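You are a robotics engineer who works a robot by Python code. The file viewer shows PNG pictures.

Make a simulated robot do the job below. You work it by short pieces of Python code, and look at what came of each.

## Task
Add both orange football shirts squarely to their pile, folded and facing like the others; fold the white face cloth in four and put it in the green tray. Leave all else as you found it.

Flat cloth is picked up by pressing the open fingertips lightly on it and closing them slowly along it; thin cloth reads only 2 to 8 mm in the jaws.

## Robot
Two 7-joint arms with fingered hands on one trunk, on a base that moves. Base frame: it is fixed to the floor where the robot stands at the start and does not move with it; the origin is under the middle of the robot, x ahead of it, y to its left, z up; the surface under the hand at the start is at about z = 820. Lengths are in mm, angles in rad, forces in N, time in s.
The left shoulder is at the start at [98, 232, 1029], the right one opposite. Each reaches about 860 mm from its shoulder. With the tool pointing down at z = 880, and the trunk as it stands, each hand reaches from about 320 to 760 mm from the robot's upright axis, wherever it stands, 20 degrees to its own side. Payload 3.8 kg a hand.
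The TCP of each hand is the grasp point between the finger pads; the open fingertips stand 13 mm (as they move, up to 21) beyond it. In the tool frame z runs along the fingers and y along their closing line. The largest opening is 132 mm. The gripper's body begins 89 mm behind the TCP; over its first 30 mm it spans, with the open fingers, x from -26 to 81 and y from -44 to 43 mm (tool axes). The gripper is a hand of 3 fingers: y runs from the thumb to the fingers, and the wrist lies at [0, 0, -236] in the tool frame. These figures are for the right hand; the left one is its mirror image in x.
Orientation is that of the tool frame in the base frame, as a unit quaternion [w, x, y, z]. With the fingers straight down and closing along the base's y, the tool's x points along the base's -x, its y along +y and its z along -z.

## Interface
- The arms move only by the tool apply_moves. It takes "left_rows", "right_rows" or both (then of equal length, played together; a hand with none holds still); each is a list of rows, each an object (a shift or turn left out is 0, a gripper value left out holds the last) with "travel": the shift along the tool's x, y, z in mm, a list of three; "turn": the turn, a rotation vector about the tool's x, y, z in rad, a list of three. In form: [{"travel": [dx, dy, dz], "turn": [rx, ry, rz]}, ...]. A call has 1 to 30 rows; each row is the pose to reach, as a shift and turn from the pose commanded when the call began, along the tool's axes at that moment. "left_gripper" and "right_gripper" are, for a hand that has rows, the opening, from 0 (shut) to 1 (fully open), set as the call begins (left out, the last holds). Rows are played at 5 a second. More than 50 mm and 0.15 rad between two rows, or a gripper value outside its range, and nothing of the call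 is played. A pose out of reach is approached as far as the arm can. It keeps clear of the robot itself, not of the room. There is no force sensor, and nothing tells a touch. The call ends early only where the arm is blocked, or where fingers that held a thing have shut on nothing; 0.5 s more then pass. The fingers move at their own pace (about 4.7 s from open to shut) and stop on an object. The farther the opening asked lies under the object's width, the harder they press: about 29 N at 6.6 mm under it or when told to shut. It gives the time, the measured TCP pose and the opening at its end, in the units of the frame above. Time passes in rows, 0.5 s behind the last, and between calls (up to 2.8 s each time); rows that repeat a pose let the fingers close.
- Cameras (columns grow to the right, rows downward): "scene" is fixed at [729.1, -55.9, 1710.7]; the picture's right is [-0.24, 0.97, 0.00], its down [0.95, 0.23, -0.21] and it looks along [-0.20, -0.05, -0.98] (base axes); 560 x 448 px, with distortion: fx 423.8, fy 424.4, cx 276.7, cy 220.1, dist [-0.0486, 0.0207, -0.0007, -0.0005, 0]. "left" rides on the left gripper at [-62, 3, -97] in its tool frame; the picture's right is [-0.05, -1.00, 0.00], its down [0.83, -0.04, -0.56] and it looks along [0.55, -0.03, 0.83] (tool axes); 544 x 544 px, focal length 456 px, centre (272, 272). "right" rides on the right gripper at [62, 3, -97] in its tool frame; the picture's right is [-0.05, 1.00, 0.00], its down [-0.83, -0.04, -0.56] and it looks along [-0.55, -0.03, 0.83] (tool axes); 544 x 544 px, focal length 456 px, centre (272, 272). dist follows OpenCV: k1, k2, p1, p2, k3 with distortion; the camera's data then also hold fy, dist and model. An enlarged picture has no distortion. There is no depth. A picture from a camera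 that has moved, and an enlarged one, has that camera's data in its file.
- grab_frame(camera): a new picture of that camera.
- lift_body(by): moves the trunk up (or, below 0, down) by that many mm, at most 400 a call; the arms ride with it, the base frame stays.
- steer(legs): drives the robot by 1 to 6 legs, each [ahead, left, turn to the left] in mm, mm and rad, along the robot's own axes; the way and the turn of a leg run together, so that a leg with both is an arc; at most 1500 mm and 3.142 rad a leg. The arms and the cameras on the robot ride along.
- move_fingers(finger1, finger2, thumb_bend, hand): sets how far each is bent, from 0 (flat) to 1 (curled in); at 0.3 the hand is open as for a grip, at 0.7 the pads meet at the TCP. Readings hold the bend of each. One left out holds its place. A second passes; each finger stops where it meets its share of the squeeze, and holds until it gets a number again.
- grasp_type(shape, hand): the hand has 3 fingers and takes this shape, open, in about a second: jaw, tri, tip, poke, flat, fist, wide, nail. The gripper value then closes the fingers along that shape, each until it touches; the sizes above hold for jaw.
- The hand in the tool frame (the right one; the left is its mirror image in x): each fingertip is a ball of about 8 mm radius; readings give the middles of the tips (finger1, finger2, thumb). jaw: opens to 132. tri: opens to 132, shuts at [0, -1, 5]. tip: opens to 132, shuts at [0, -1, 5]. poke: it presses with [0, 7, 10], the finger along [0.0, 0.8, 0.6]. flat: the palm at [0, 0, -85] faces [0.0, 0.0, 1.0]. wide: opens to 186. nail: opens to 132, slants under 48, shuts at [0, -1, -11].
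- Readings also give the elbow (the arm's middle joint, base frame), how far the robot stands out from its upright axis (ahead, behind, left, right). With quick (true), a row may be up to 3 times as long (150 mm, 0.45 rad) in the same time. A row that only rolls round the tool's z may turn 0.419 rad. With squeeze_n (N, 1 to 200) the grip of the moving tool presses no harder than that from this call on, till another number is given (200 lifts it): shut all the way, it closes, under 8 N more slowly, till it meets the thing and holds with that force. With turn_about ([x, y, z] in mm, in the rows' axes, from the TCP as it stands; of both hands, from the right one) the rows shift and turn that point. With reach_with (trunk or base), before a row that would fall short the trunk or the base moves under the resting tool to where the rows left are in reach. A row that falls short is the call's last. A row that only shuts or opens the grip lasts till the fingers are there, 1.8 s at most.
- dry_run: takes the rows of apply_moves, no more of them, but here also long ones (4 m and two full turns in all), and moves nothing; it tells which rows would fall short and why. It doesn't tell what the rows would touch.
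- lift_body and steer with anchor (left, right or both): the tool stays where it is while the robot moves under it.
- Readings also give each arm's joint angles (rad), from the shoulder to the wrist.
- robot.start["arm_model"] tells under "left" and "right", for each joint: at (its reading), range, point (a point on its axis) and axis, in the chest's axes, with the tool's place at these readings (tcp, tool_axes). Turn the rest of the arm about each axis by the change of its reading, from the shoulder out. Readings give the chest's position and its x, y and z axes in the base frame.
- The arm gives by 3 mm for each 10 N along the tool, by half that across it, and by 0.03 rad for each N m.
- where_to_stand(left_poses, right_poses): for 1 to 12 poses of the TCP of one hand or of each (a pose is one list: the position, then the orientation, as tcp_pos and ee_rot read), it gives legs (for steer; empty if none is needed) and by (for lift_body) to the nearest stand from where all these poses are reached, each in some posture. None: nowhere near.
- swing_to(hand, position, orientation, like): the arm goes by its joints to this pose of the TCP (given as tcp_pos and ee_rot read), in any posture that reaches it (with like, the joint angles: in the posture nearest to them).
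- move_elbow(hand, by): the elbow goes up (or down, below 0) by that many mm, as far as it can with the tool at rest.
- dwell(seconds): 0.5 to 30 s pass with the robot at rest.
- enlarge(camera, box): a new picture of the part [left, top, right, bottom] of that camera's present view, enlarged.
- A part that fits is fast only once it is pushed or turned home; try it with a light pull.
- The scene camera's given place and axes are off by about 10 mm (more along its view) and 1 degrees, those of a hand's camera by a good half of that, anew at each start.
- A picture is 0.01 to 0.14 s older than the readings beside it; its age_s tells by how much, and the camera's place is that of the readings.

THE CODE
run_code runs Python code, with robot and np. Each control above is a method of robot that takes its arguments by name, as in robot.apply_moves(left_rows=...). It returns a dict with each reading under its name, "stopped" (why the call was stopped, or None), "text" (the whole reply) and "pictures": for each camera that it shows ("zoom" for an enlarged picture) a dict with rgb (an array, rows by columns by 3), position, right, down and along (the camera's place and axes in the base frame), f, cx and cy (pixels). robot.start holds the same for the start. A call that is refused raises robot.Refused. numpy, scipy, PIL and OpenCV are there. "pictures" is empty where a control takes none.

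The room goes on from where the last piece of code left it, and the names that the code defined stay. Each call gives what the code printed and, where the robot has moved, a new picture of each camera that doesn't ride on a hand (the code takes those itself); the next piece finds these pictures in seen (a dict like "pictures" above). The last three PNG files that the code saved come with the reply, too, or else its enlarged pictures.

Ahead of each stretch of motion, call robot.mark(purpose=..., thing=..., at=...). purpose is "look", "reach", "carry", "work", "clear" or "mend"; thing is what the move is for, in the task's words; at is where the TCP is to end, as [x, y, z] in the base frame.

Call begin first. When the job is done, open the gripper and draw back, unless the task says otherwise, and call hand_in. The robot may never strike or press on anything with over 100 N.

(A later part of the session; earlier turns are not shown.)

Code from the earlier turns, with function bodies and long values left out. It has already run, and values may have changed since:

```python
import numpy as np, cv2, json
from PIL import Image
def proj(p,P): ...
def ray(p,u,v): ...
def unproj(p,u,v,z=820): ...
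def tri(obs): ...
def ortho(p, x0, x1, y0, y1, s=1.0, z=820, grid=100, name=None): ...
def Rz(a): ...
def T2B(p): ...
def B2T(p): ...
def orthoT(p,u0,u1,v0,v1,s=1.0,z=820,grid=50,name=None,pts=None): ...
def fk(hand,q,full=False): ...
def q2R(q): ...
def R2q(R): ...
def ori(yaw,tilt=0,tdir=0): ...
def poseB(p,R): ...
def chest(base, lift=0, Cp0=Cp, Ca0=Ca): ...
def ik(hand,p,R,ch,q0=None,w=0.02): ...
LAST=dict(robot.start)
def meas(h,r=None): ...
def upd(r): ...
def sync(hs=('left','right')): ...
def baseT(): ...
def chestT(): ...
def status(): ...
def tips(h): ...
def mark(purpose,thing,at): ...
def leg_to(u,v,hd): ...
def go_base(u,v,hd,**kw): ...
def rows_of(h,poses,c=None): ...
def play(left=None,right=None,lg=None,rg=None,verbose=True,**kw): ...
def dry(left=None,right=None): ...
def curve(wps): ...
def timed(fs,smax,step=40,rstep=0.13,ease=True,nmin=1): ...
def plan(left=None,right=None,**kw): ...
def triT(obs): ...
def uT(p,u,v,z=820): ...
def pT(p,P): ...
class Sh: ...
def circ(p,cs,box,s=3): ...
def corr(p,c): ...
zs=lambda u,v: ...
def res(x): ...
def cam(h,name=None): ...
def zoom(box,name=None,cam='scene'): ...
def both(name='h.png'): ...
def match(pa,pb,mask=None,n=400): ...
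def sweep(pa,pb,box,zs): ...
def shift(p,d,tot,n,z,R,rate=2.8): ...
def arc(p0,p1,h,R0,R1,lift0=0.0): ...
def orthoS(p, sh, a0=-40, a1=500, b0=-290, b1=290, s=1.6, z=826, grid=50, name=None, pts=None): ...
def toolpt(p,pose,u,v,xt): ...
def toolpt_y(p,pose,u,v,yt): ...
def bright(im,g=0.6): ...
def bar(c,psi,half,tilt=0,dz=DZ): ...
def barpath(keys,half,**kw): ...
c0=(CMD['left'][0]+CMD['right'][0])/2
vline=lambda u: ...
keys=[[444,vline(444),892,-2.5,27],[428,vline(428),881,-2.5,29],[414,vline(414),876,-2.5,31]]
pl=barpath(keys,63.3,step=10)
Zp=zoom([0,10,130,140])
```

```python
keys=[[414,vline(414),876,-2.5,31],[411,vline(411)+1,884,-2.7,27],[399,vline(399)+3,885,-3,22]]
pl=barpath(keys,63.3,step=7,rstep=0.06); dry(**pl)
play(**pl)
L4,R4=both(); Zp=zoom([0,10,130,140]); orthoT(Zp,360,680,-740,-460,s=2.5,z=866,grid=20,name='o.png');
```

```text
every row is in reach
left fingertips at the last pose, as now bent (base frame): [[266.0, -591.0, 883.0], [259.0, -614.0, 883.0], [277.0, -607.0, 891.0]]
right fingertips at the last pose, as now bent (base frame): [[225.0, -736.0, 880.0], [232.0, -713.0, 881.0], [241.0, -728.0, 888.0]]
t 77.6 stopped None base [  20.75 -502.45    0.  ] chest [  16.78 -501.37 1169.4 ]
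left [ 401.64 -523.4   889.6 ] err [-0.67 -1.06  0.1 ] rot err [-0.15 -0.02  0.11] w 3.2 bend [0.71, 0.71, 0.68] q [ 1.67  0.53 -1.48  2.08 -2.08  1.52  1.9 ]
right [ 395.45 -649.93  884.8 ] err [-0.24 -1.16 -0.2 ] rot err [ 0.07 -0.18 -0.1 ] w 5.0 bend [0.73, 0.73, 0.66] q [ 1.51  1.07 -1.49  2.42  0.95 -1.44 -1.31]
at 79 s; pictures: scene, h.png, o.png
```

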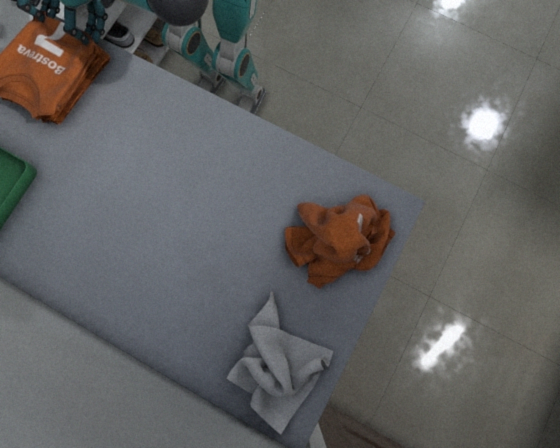

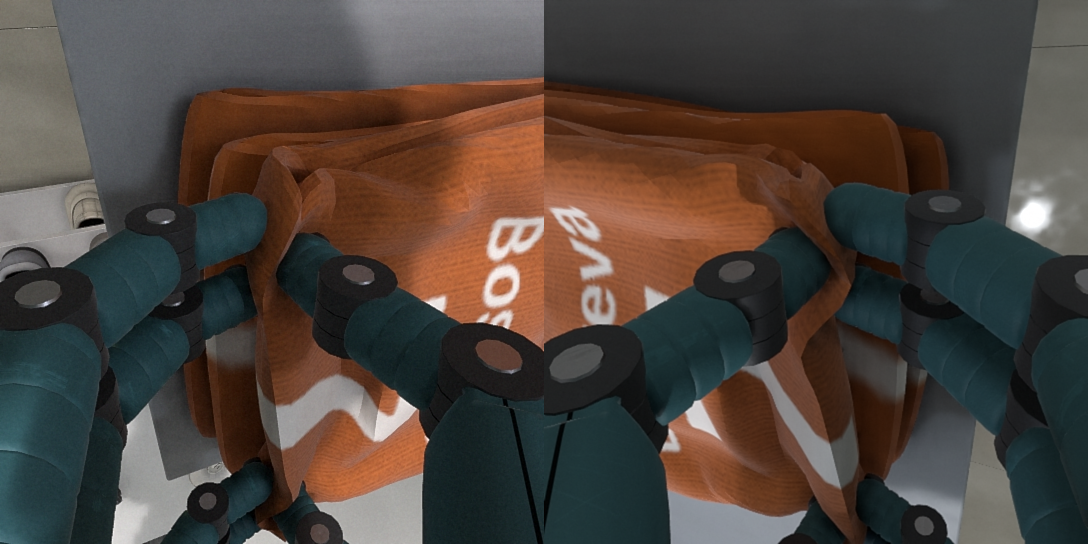

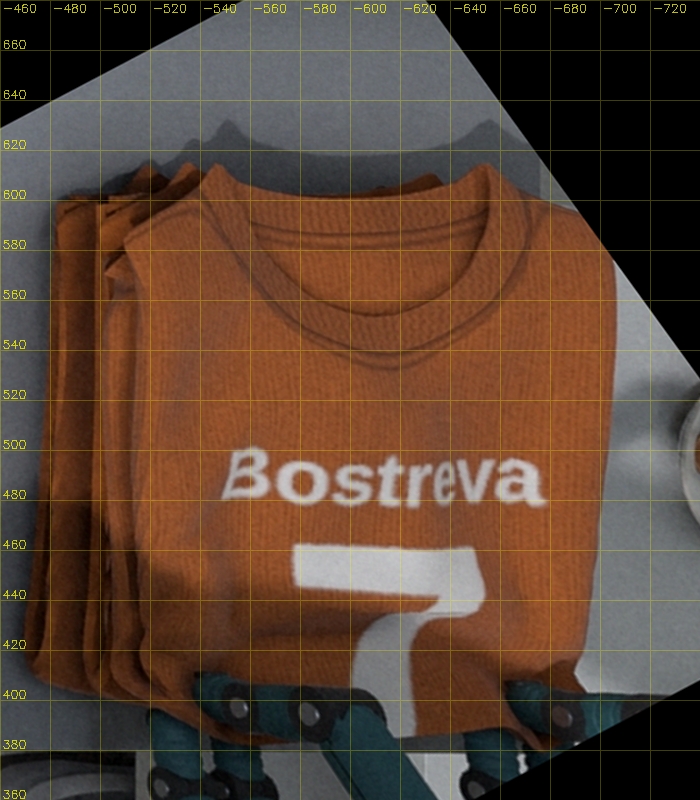

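```python
keys=[(398,886,22),(396,887,22),(394,889,22),(391,894,21),(387,905,19),(384,925,15),(384,950,10),(388,972,5),(392,985,2)]
ps=[bar([u,vline(u)+3,z],-3,63.3,t) for u,z,t in keys]
l=[p[0] for p in ps]; r_=[p[1] for p in ps]; dry(left=l,right=r_)
mark('clear','first orange football shirt',[392,-585,985])
play(left=l,right=r_,lg=40,rg=40)
L4,R4=both(); Zp=zoom([0,10,130,140],'z1.png'); orthoT(Zp,360,680,-740,-460,s=2.5,z=872,grid=20,name='o.png');
```

```text
every row is in reach
left fingertips at the last pose, as now bent (base frame): [[256.0, -588.0, 984.0], [250.0, -612.0, 984.0], [270.0, -605.0, 987.0]]
right fingertips at the last pose, as now bent (base frame): [[217.0, -734.0, 981.0], [224.0, -711.0, 982.0], [234.0, -727.0, 983.0]]
t 82.0 stopped None base [  20.75 -502.45    0.  ] chest [  16.8  -501.47 1169.2 ]
left [ 394.85 -523.42  989.9 ] err [-0.46 -1.36  0.4 ] rot err [ 0.14 -0.12 -0.12] w 40.3 bend [0.57, 0.58, 0.58] q [ 1.78  0.59 -1.23  1.86 -1.51  1.61  1.59]
right [ 388.05 -649.18  985.1 ] err [-0.64 -0.68  0.1 ] rot err [ 0.31 -0.1  -0.19] w 40.0 bend [0.58, 0.58, 0.58] q [ 1.73  1.16 -1.31  2.21  1.7  -1.48 -1.66]
at 82 s; pictures: scene, h.png, z1.png, o.png
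```

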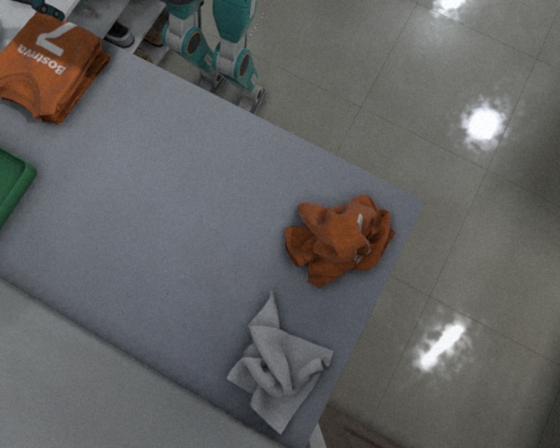

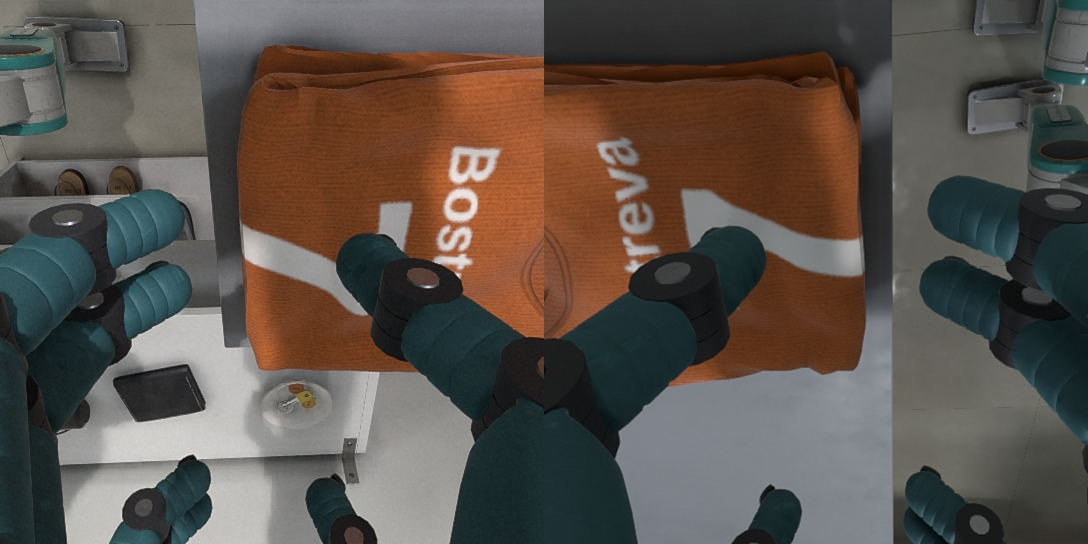

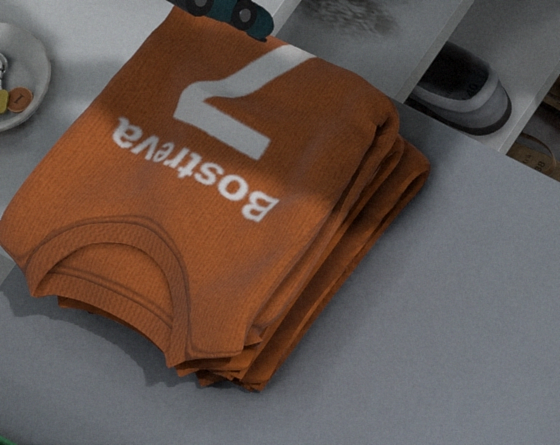

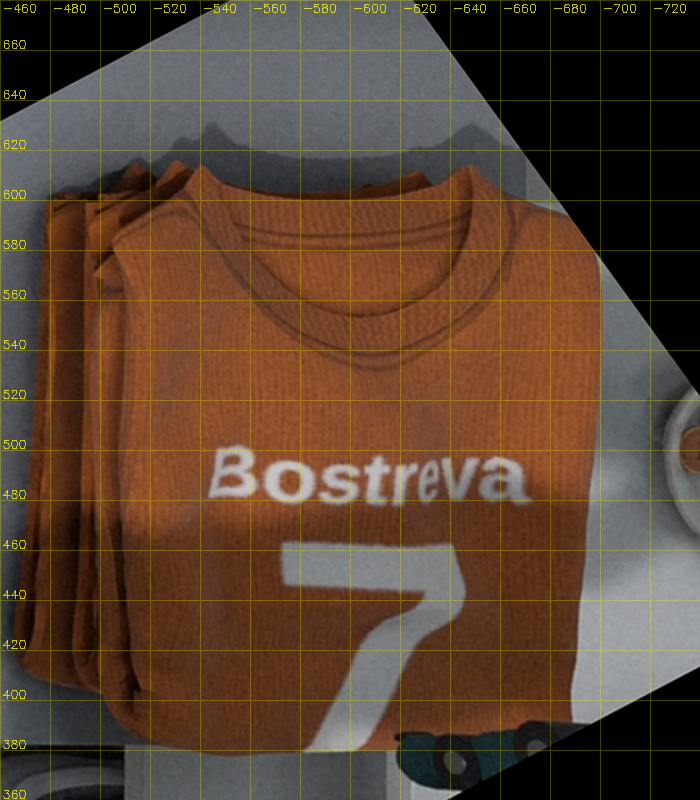

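```python
PILE1=dict(Zp=Zp,L=L4,R=R4)
print('7 corner L',triT([(L4,411,202),(Zp,259,160)]),'7 corner R',triT([(R4,139,189),(Zp,177,117)]),'B',triT([(L4,500,149),(Zp,266,222)]))
print('nose',triT([(L4,243,226),(R4,318,276)]),triT([(L4,245,263),(R4,317,240)]))
Za=zoom([278,188,400,292],'z1.png')
Image.fromarray(cv2.resize(bright(Za['rgb'],0.65),None,fx=2,fy=2,interpolation=cv2.INTER_CUBIC)).save('z1.png')
im=orthoT(Za,410,670,40,310,s=3.6,z=835,grid=20); Image.fromarray(bright(im,0.65)).save('o.png')
```

```text
7 corner L (array([ 469.06, -552.36,  893.42]), [array([1. , 2.5]), array([2.2, 0.7])]) 7 corner R (array([ 465.02, -629.44,  881.85]), [array([1. , 0.3]), array([-0.7,  0.3])]) B (array([ 504.44, -525.25,  893.71]), [array([-0.3, -0.6]), array([-0.6, -0.1])])
nose (array([ 384.55, -570.01,  878.33]), [array([-4. ,  0.1]), array([-3.8,  0.1])]) (array([ 384.39, -592.84,  878.8 ]), [array([-4.5,  0.1]), array([-4.8,  0.2])])
at 82 s; pictures: z1.png, o.png
```

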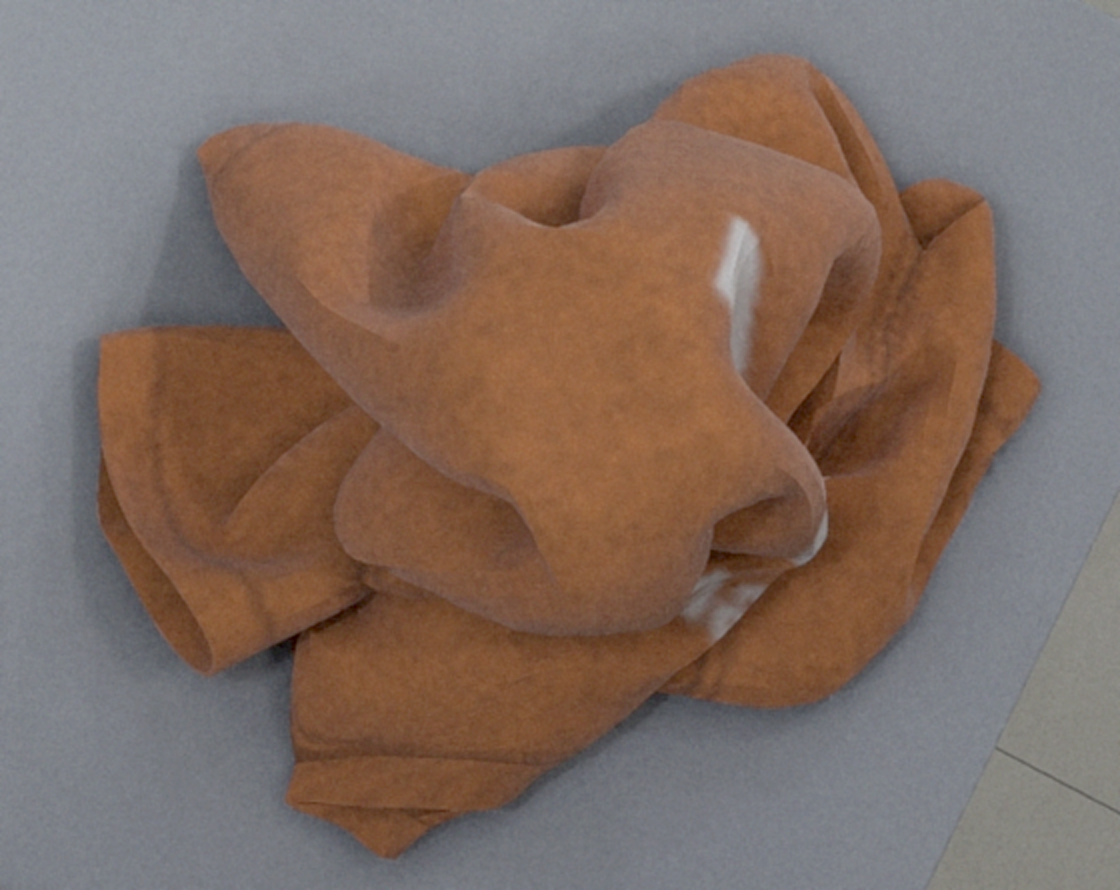

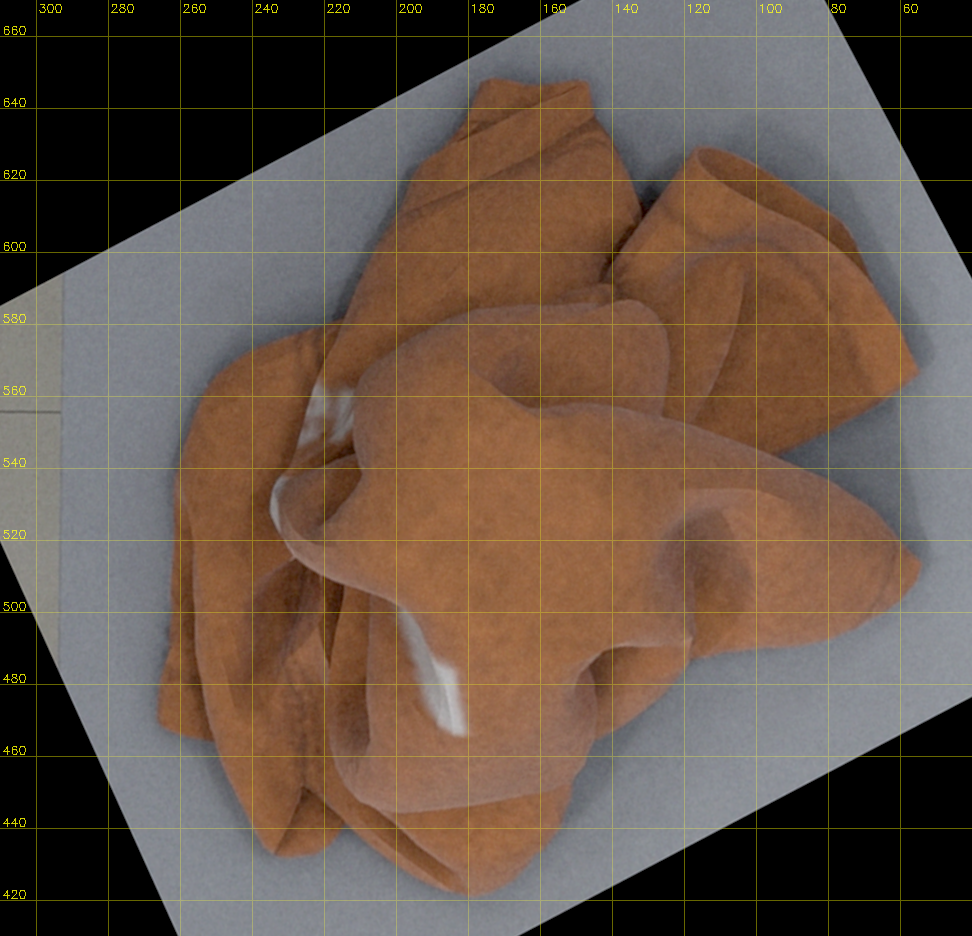

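```python
mark('reach','crumpled orange football shirt',[530,280,1000])
go_base(110,140,0)
pl=plan(left=[([520,290,1000],ori(177))],right=[([570,40,1000],ori(177))])
play(**pl)
L5,R5=both()
```

```text
t 89.6 stopped None base [106.73 138.97   0.  ] chest [ 103.21  137.8  1169.1 ]
left [ 519.45  289.46 1000.4 ] err [-0.55 -0.54  0.4 ] rot err [ 0.02 -0.16 -0.03] w 40.3 bend [0.57, 0.58, 0.58] q [ 1.63  1.07 -1.14  1.99 -1.44  1.63  1.22]
right [ 570.08   39.32 1000.3 ] err [ 0.08 -0.68  0.3 ] rot err [-0.07 -0.09  0.13] w 40.0 bend [0.58, 0.58, 0.58] q [ 1.77  0.91 -1.3   1.74  1.73 -1.56 -1.87]
at 90 s; pictures: scene, h.png
```

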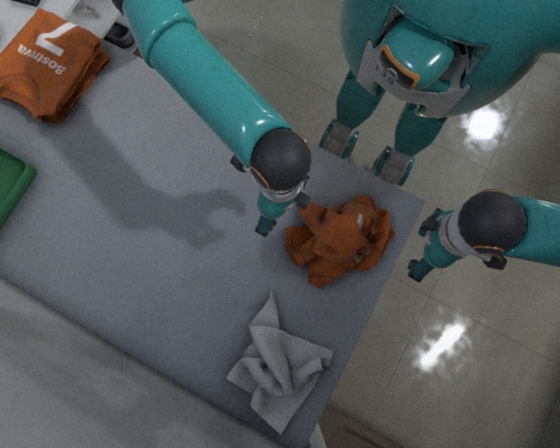

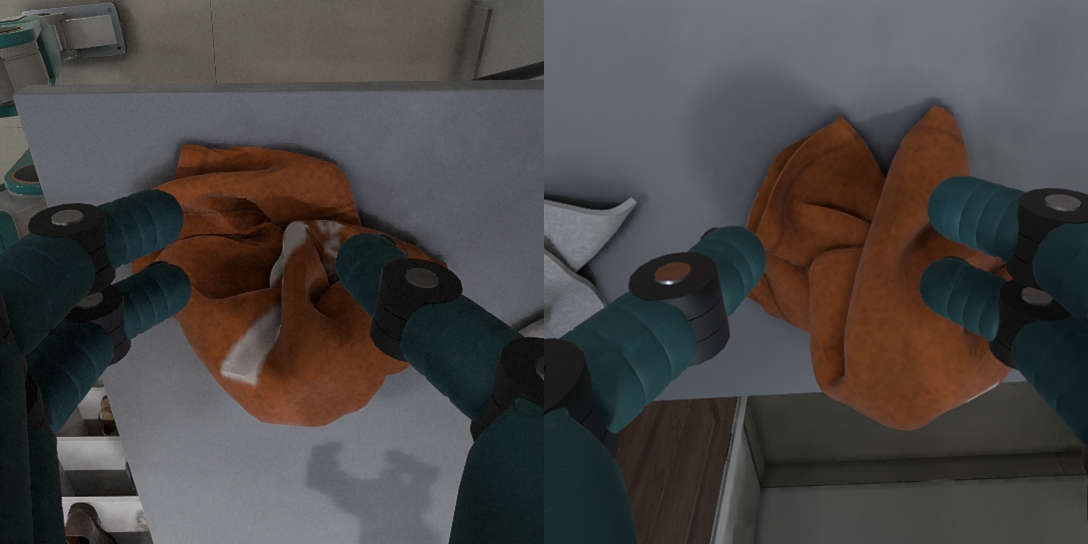

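```python
ZL=zoom([120,110,420,410],None,'left'); ZR=zoom([190,90,470,370],None,'right')
def big(im,s=1.8,g=0.55): 
    im=cv2.resize(im,None,fx=s,fy=s,interpolation=cv2.INTER_CUBIC); return np.ascontiguousarray(bright(im,g)[::-1,::-1])
Image.fromarray(big(ZL['rgb'])).save('z1.png'); Image.fromarray(big(ZR['rgb'])).save('z2.png')
```

```text
at 90 s; pictures: z1.png, z2.png
```

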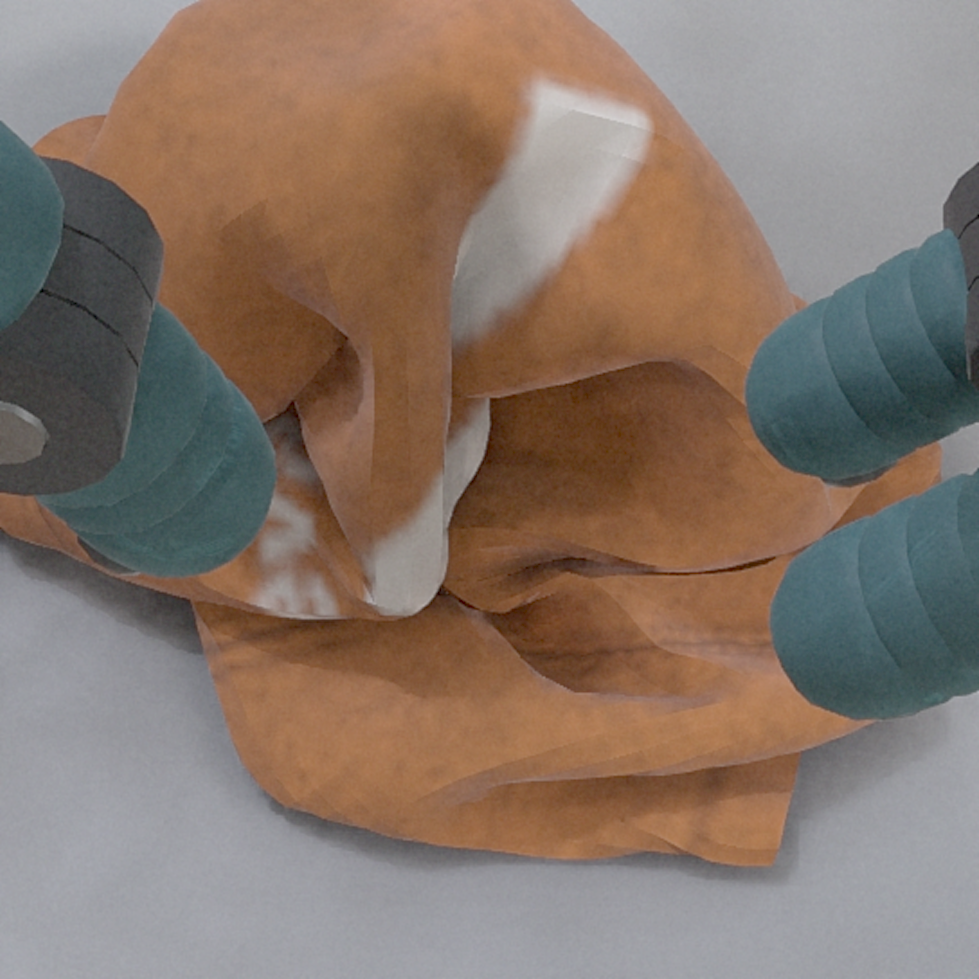

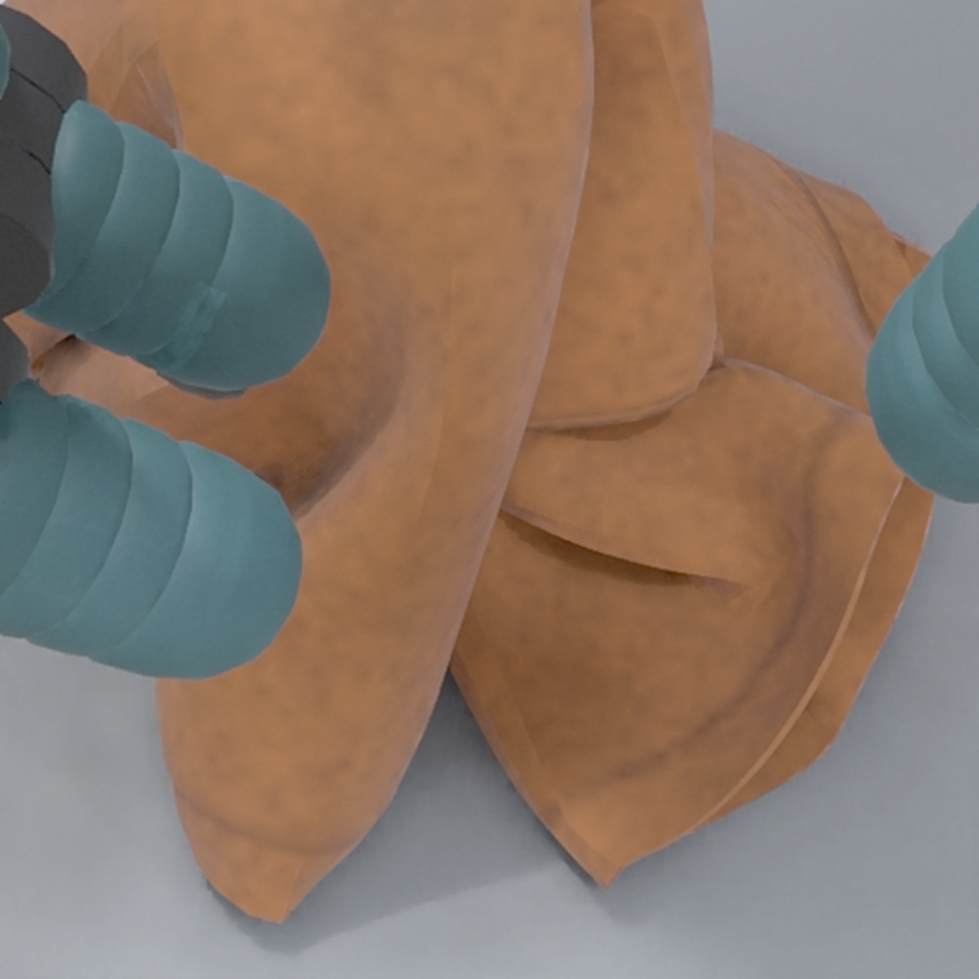

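```python
Za=zoom([278,188,400,292])
print('B corner',triT([(L5,183,143),(Za,520,192)]),'A corner',triT([(R5,298,116),(Za,51,168)]),'tube',triT([(R5,392,105),(Za,99,77)]),'7bar',triT([(L5,299,221),(Za,410,268)]),'foot',triT([(L5,221,374),(Za,369,108)]))
def tipsat(p,R,w): return [np.array(p)+R@np.array(t) for t in([12,w/2+8,5],[-12,w/2+8,5],[0,-w/2-8,4])]
RB=ori(268); RA=ori(209)
pB=np.array([532,250,0.]); pA=np.array([568,80,0.])
pts=tipsat(pB,RB,22)+tipsat(pA,RA,28)
a=orthoT(L5,440,620,180,300,s=3.5,z=828,grid=20,pts=pts); b=orthoT(R5,480,660,30,150,s=3.5,z=828,grid=20,pts=pts)
c=orthoT(Za,440,620,30,300,s=3.5,z=828,grid=20,pts=pts)
Image.fromarray(bright(np.hstack([a,b]),0.65)).save('o.png'); Image.fromarray(bright(c,0.65)).save('o2.png')
```

```text
B corner (array([468.29, 267.23, 828.2 ]), [array([-1.6,  0.4]), array([-0.6,  1.9])]) A corner (array([563.12,  53.66, 813.84]), [array([0.4, 0.2]), array([-0.5,  0.4])]) tube (array([507.16,  53.37, 810.25]), [array([-2.,  0.]), array([ 1.1, -2. ])]) 7bar (array([536.95, 231.03, 862.88]), [array([-3.2,  1.5]), array([-0.2,  4.4])]) foot (array([494.16, 174.67, 929.26]), [array([-1.6,  0.5]), array([-0.7,  1.9])])
at 90 s; pictures: o.png, o2.png
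```

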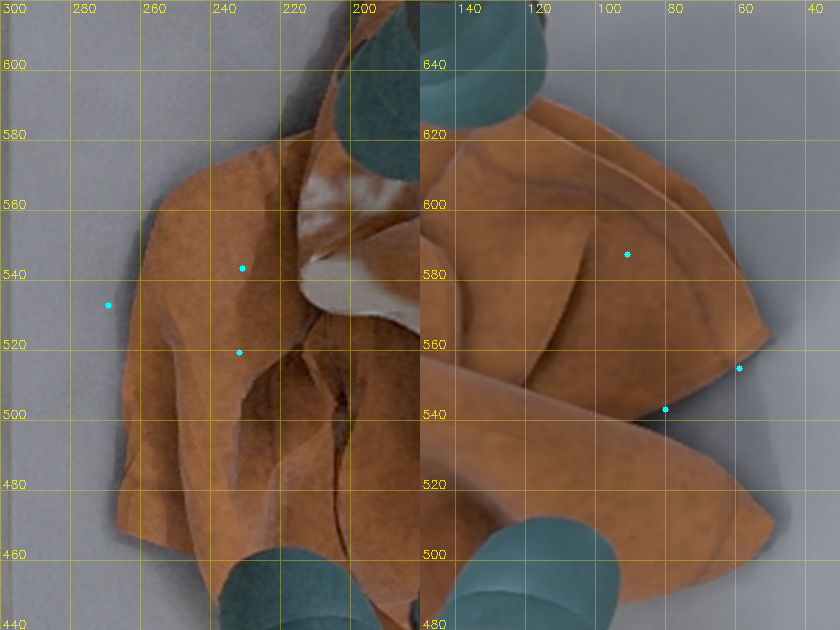

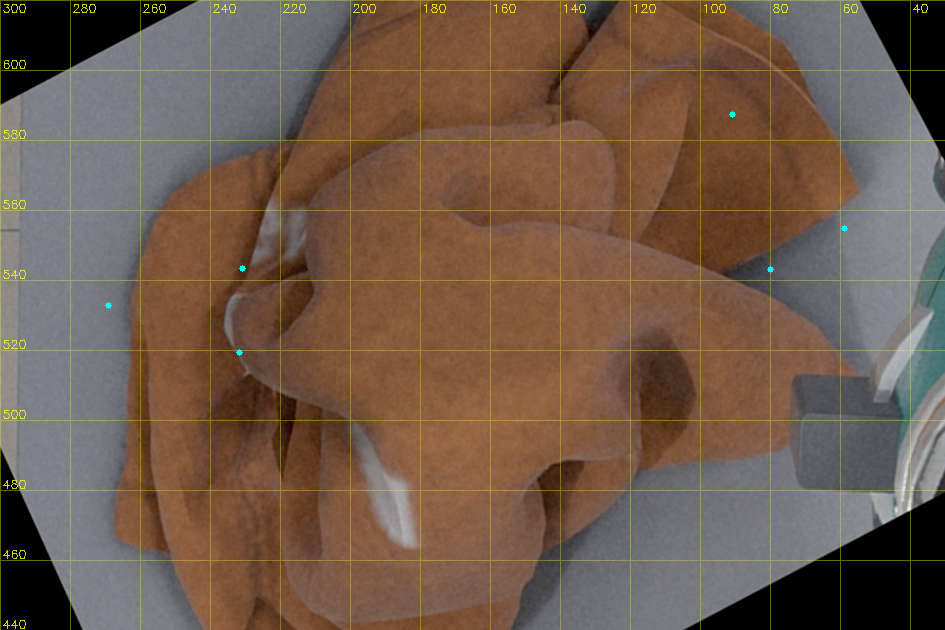

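```python
RB=ori(266,2,266); RA=ori(209)
pB=np.array([534,252,0.]); pA=np.array([572,83,0.])
pl=plan(left=[(pB+[0,22,935],ori(235)),(pB+[0,11,878],RB)],right=[(pA+[0,-15,930],ori(200)),(pA+[0,0,868],RA)],step=25)
dry(**pl)
mark('reach','crumpled orange football shirt: both sleeves',pB+[0,0,836])
play(**pl,lg=21,rg=28)
L4,R4=both()
```

```text
every row is in reach
left fingertips at the last pose, as now bent (base frame): [[561.0, 104.0, 874.0], [584.0, 97.0, 874.0], [590.0, 156.0, 873.0]]
right fingertips at the last pose, as now bent (base frame): [[551.0, -75.0, 863.0], [544.0, -52.0, 863.0], [603.0, -49.0, 864.0]]
t 92.8 stopped None base [106.73 138.97   0.  ] chest [ 102.94  137.63 1169.5 ]
left [533.45 262.22 878.5 ] err [-0.55 -0.78  0.5 ] rot err [ 0.26 -0.06 -0.03] w 21.2 bend [0.64, 0.64, 0.63] q [ 1.46  0.93 -1.28  1.9  -1.68  1.44  2.77]
right [570.91  82.05 867.5 ] err [-1.09 -0.95 -0.5 ] rot err [0.   0.   0.01] w 27.7 bend [0.62, 0.62, 0.61] q [ 1.6   0.71 -1.42  1.64  1.51 -1.39 -2.37]
at 93 s; pictures: scene, h.png
```

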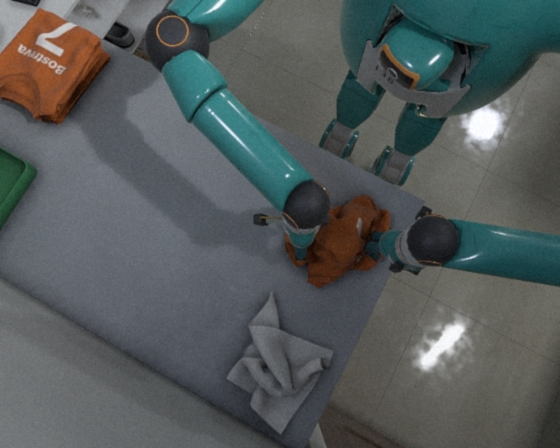

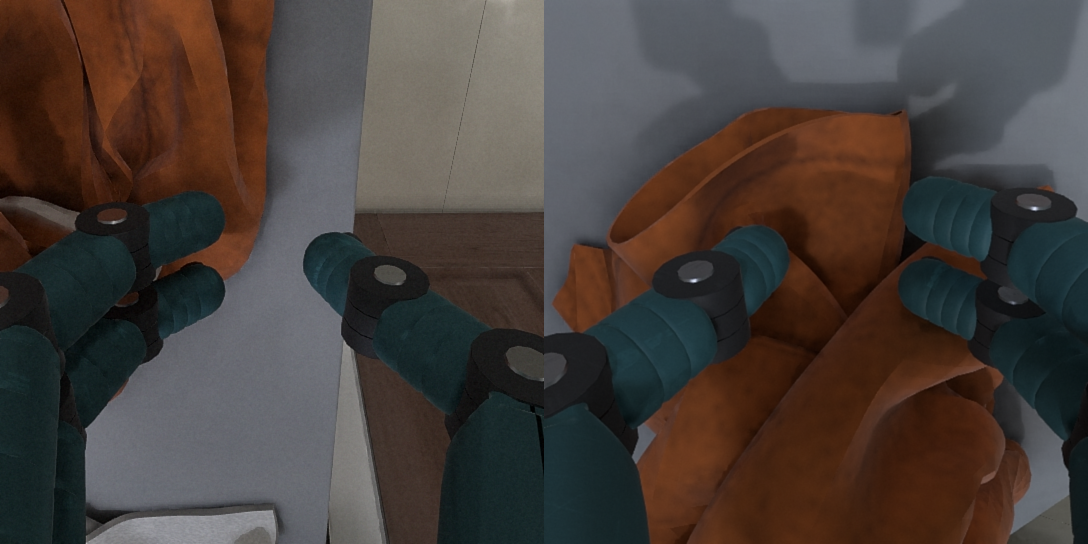

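```python
pts=tipsat(pB,RB,21)+tipsat(pA,RA,28)
a=orthoT(L4,460,620,180,310,s=3.5,z=829,grid=20,pts=pts); b=orthoT(R4,490,650,20,150,s=3.5,z=824,grid=20,pts=pts)
Image.fromarray(bright(np.hstack([a,b]),0.65)).save('o.png')
print(triT([(R5,298,116),(R4,364,112)]),triT([(R4,364,112),(Za,51,168)]),triT([(R4,66,243),(Za,103,335)]))
```

```text
(array([563.79,  49.94, 826.22]), [array([-0.2, -0.4]), array([-0. ,  0.9])]) (array([560.67,  52.76, 809.74]), [array([-4.8, -0.3]), array([ 0. , -3.1])]) (array([629.21, 116.09, 850.25]), [array([-1.8, -1.5]), array([ 1. , -0.8])])
at 93 s; pictures: o.png
```

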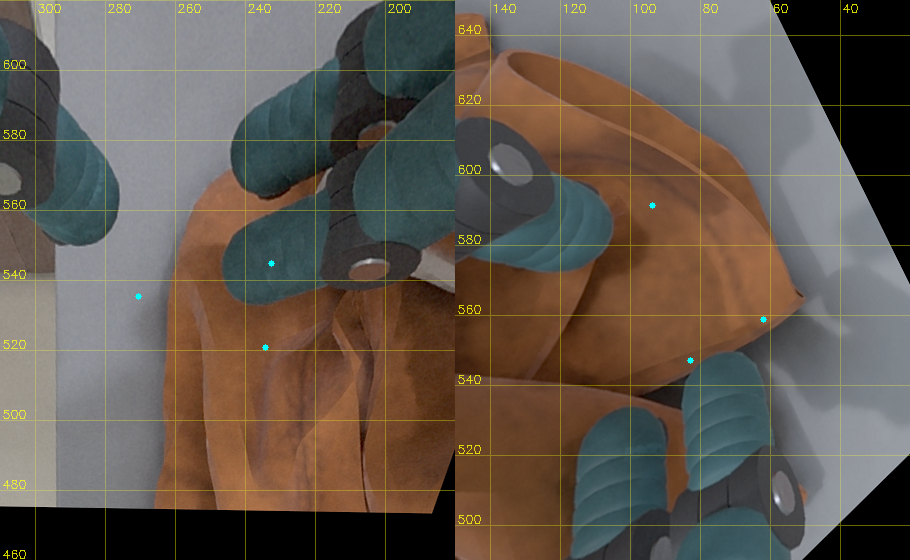

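```python
sync()
l=[(pB+[0,dv,z],RB) for dv,z in((11,864),(8,852),(3,843),(0,838),(0,835))]
r_=[(pA+[0,0,z],RA) for z in(857,846,838,833,831)]
play(left=l,right=r_)
L4,R4=both()
```

```text
t 94.4 stopped None base [106.73 138.97   0.  ] chest [ 101.51  138.   1169.7 ]
left [534.25 250.98 838.9 ] err [ 0.25 -1.02  3.9 ] rot err [-0.41 -0.23 -0.03] w 21.6 bend [0.65, 0.65, 0.63] q [ 1.4   0.87 -1.32  1.85 -1.76  1.38  2.77]
right [572.27  83.62 834.3 ] err [0.27 0.62 3.3 ] rot err [ 0.06 -0.15 -0.09] w 28.4 bend [0.62, 0.62, 0.61] q [ 1.56  0.68 -1.46  1.6   1.47 -1.33 -2.38]
at 94 s; pictures: scene, h.png
```

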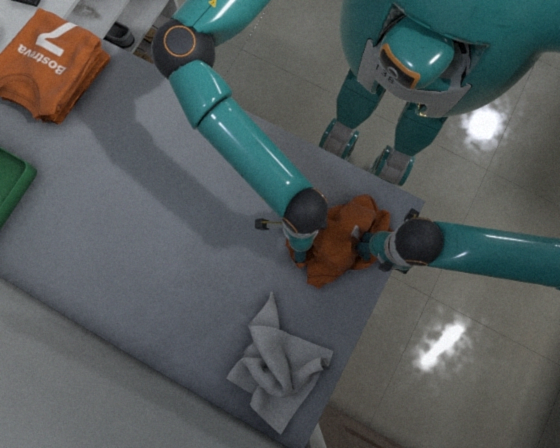

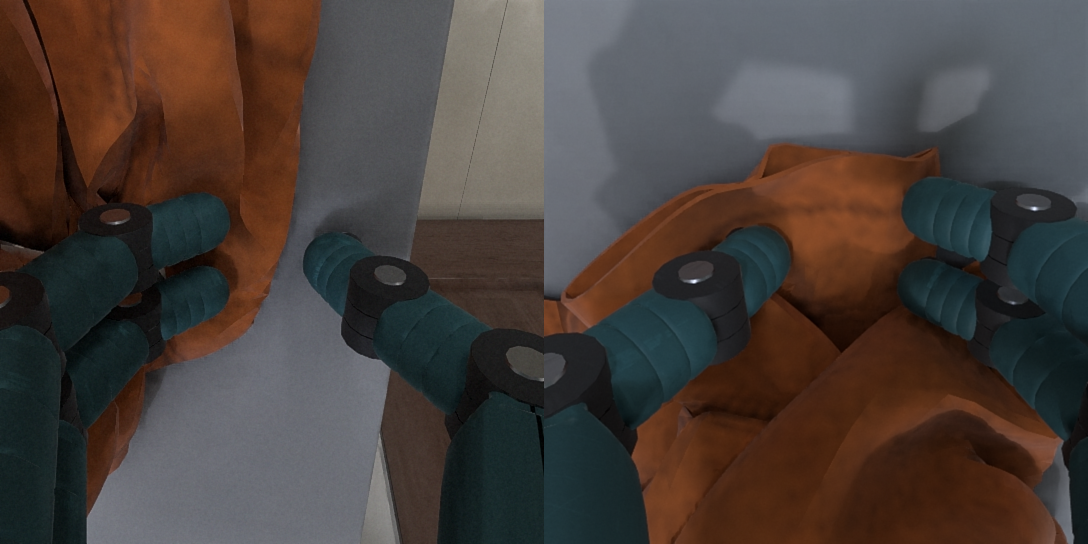

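```python
def dirv(a): return np.array([np.cos(np.radians(a)),np.sin(np.radians(a)),0])
mark('reach','crumpled orange football shirt: pinch both sleeves',pB+dirv(266)*9+[0,0,836])
r=play(left=shift(pB,dirv(266),9,7,836,RB),right=shift(pA,dirv(29),11,7,831.5,RA),lg=0,rg=0)
L4,R4=both()
```

```text
t 96.3 stopped None base [106.73 138.97   0.  ] chest [ 102.58  137.85 1169.1 ]
left [533.88 241.62 839.8 ] err [ 0.5 -1.4  3.8] rot err [-0.43 -0.   -0.03] w 0.0 bend [0.71, 0.75, 0.7] q [ 1.43  0.85 -1.33  1.84 -1.74  1.37  2.79]
right [582.46  89.52 834.7 ] err [0.84 1.19 3.2 ] rot err [ 0.12 -0.3   0.01] w 0.0 bend [0.72, 0.71, 0.7] q [ 1.57  0.65 -1.45  1.55  1.48 -1.33 -2.4 ]
at 96 s; pictures: scene, h.png
```

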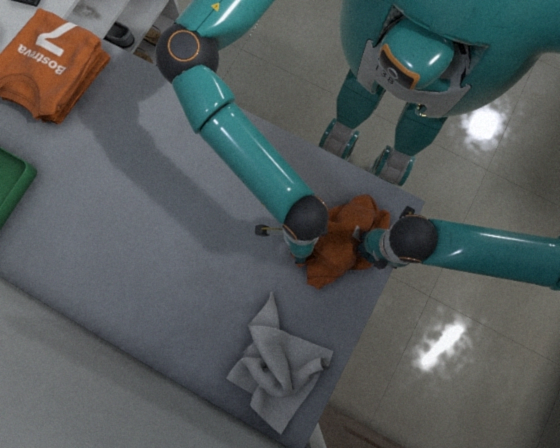

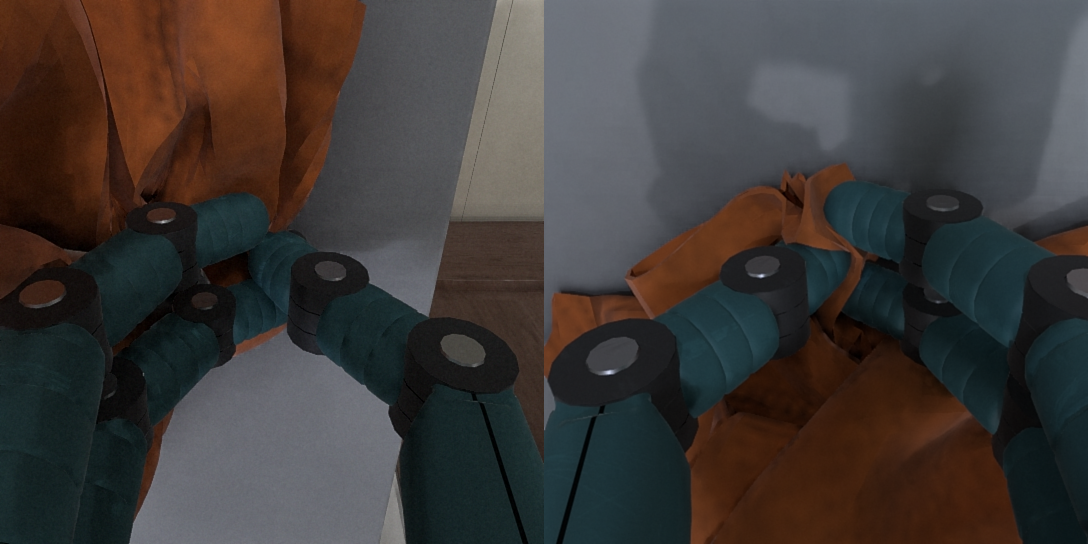

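```python
ZL=zoom([170,150,370,350],None,'left'); Image.fromarray(bright(ZL['rgb'],0.5)).save('z1.png'); print(LAST['left_fingertips'])
Za=zoom([278,188,400,292]); Image.fromarray(bright(Za['rgb'],0.6)).save('z2.png')
```

```text
[[-12.1, 6.1, 4.9], [11.3, -2.9, 3.3], [0.2, -4.8, 3.4]]
at 96 s; pictures: z1.png, z2.png
```

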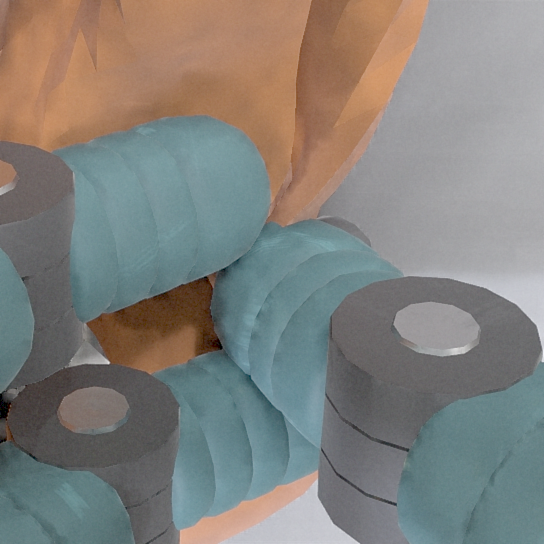

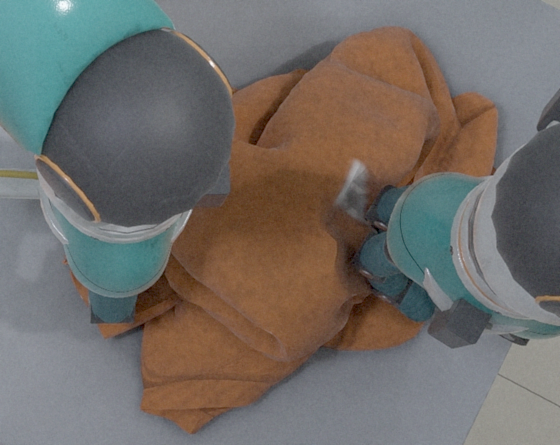

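```python
pB=np.array([531,237,0.])
mark('mend','crumpled orange football shirt: pinch the left sleeve anew',pB+[0,0,836])
l=[(np.array([533,v,z]),RB) for v,z in((243,843),(243,849),(242,850),(240,850),(238,849),(237,845),(237,839),(237,835.5))]
play(left=l,lg=30); pB=np.array([533,237,0.])
L4,R4=both()
```

```text
t 98.5 stopped None base [106.73 138.97   0.  ] chest [ 102.56  137.94 1169.2 ]
left [533.29 236.02 839.1 ] err [ 0.29 -0.98  3.6 ] rot err [-0.53 -0.24 -0.03] w 31.3 bend [0.62, 0.62, 0.6] q [ 1.43  0.83 -1.33  1.84 -1.75  1.38  2.81]
right [582.44  89.62 834.7 ] err [0.81 1.28 3.2 ] rot err [ 0.12 -0.3   0.01] w 0.0 bend [0.72, 0.71, 0.7] q [ 1.57  0.65 -1.45  1.55  1.48 -1.33 -2.4 ]
at 98 s; pictures: scene, h.png
```

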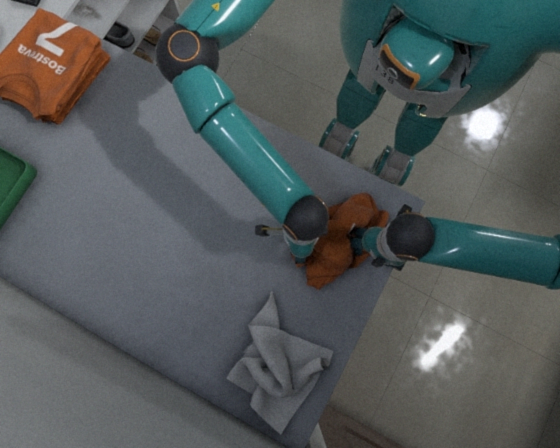

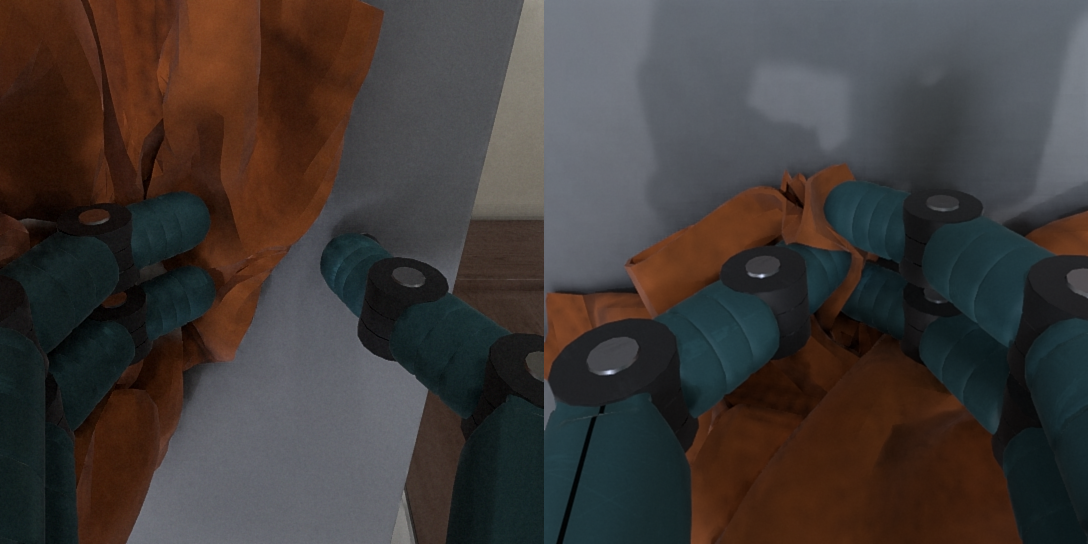

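```python
Za=zoom([278,188,400,292])
pB2=np.array([490,236,0.]); pts=tipsat(pB2,RB,31)
a=orthoT(L4,430,570,170,300,s=4,z=828,grid=20,pts=pts); c=orthoT(Za,430,570,170,300,s=4,z=828,grid=20,pts=pts)
Image.fromarray(bright(np.hstack([a,c]),0.6)).save('o.png')
```

```text
at 98 s; pictures: o.png
```

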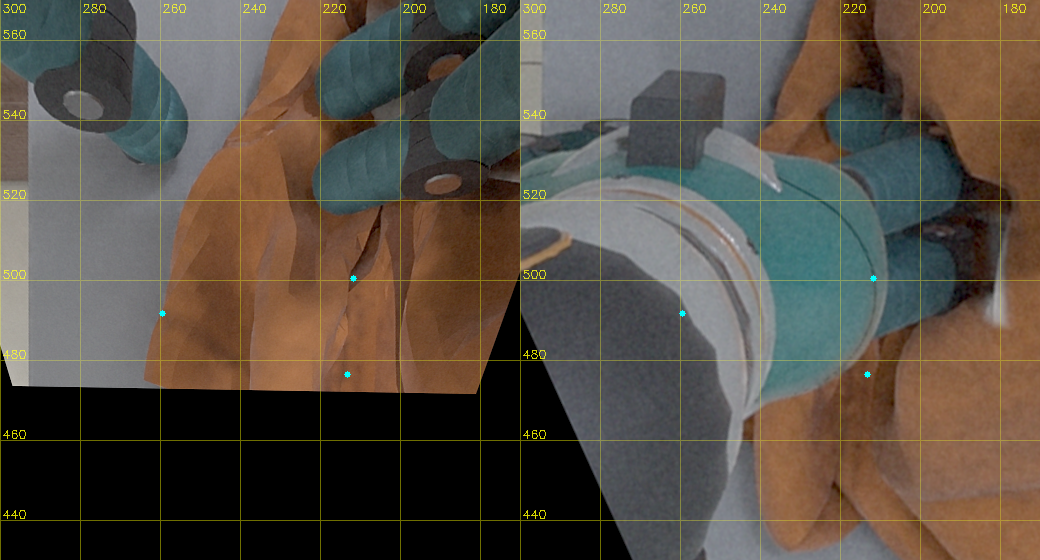

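```python
pB=np.array([490,234,0.])
l=[(np.array(p,float),RB) for p in((533,239,846),(528,242,862),(512,241,872),(496,237,870),(490,234,856),(490,234,844),(490,234,838),(490,234,835.5))]
mark('mend','crumpled orange football shirt: pinch the left sleeve nearer the cuff',pB+[0,0,836])
play(left=l)
L4,R4=both()
```

```text
t 100.6 stopped None base [106.73 138.97   0.  ] chest [ 102.46  137.92 1169.2 ]
left [489.65 233.02 839.  ] err [-0.35 -0.98  3.5 ] rot err [-0.42 -0.12 -0.14] w 32.0 bend [0.62, 0.62, 0.6] q [ 1.4   0.86 -1.33  2.   -1.8   1.4   2.94]
right [582.44  89.62 834.7 ] err [0.81 1.28 3.2 ] rot err [ 0.12 -0.3   0.01] w 0.0 bend [0.72, 0.71, 0.7] q [ 1.57  0.65 -1.45  1.55  1.48 -1.33 -2.4 ]
at 101 s; pictures: scene, h.png
```

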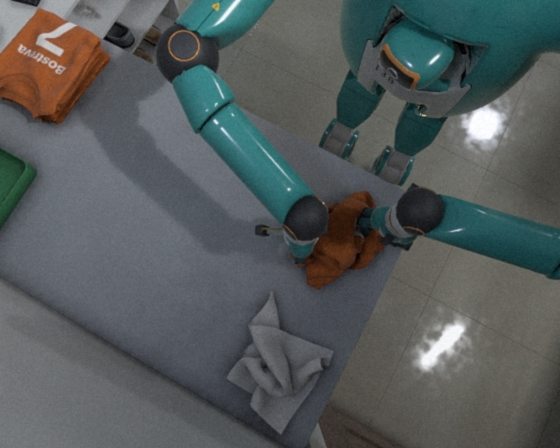

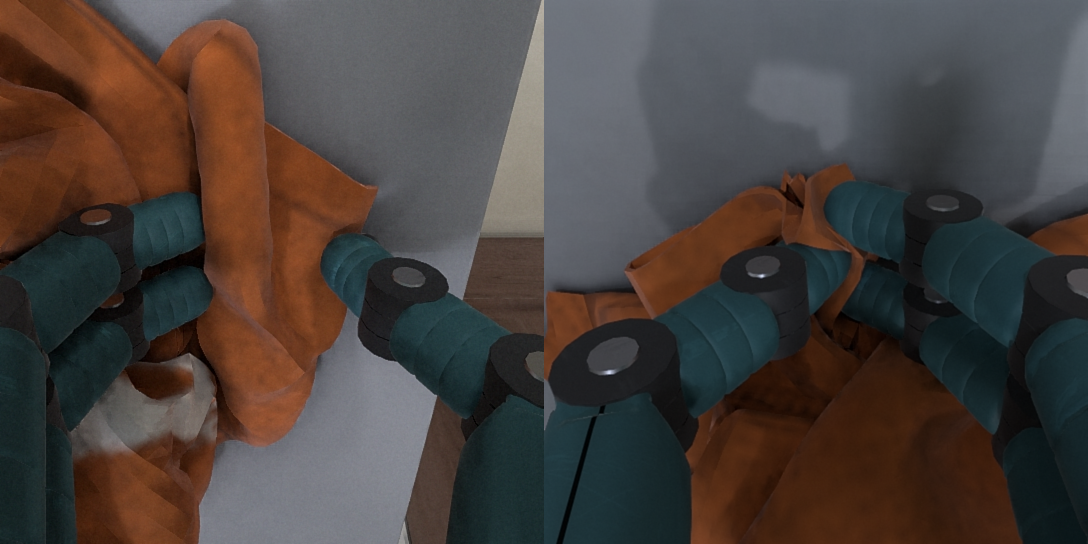

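```python
r=play(left=shift(pB,dirv(266),7,7,836,RB,rate=1.4),lg=0)
L4,R4=both()
```

```text
t 102.5 stopped None base [106.73 138.97   0.  ] chest [ 102.6   137.75 1169.1 ]
left [489.77 225.84 840.1 ] err [ 0.25 -1.17  4.1 ] rot err [-0.54 -0.13 -0.03] w 0.0 bend [0.69, 0.7, 0.7] q [ 1.41  0.84 -1.33  1.99 -1.8   1.4   2.95]
right [582.44  89.62 834.7 ] err [0.81 1.28 3.2 ] rot err [ 0.12 -0.3   0.01] w 0.0 bend [0.72, 0.71, 0.7] q [ 1.57  0.65 -1.45  1.55  1.48 -1.33 -2.4 ]
at 103 s; pictures: scene, h.png
```

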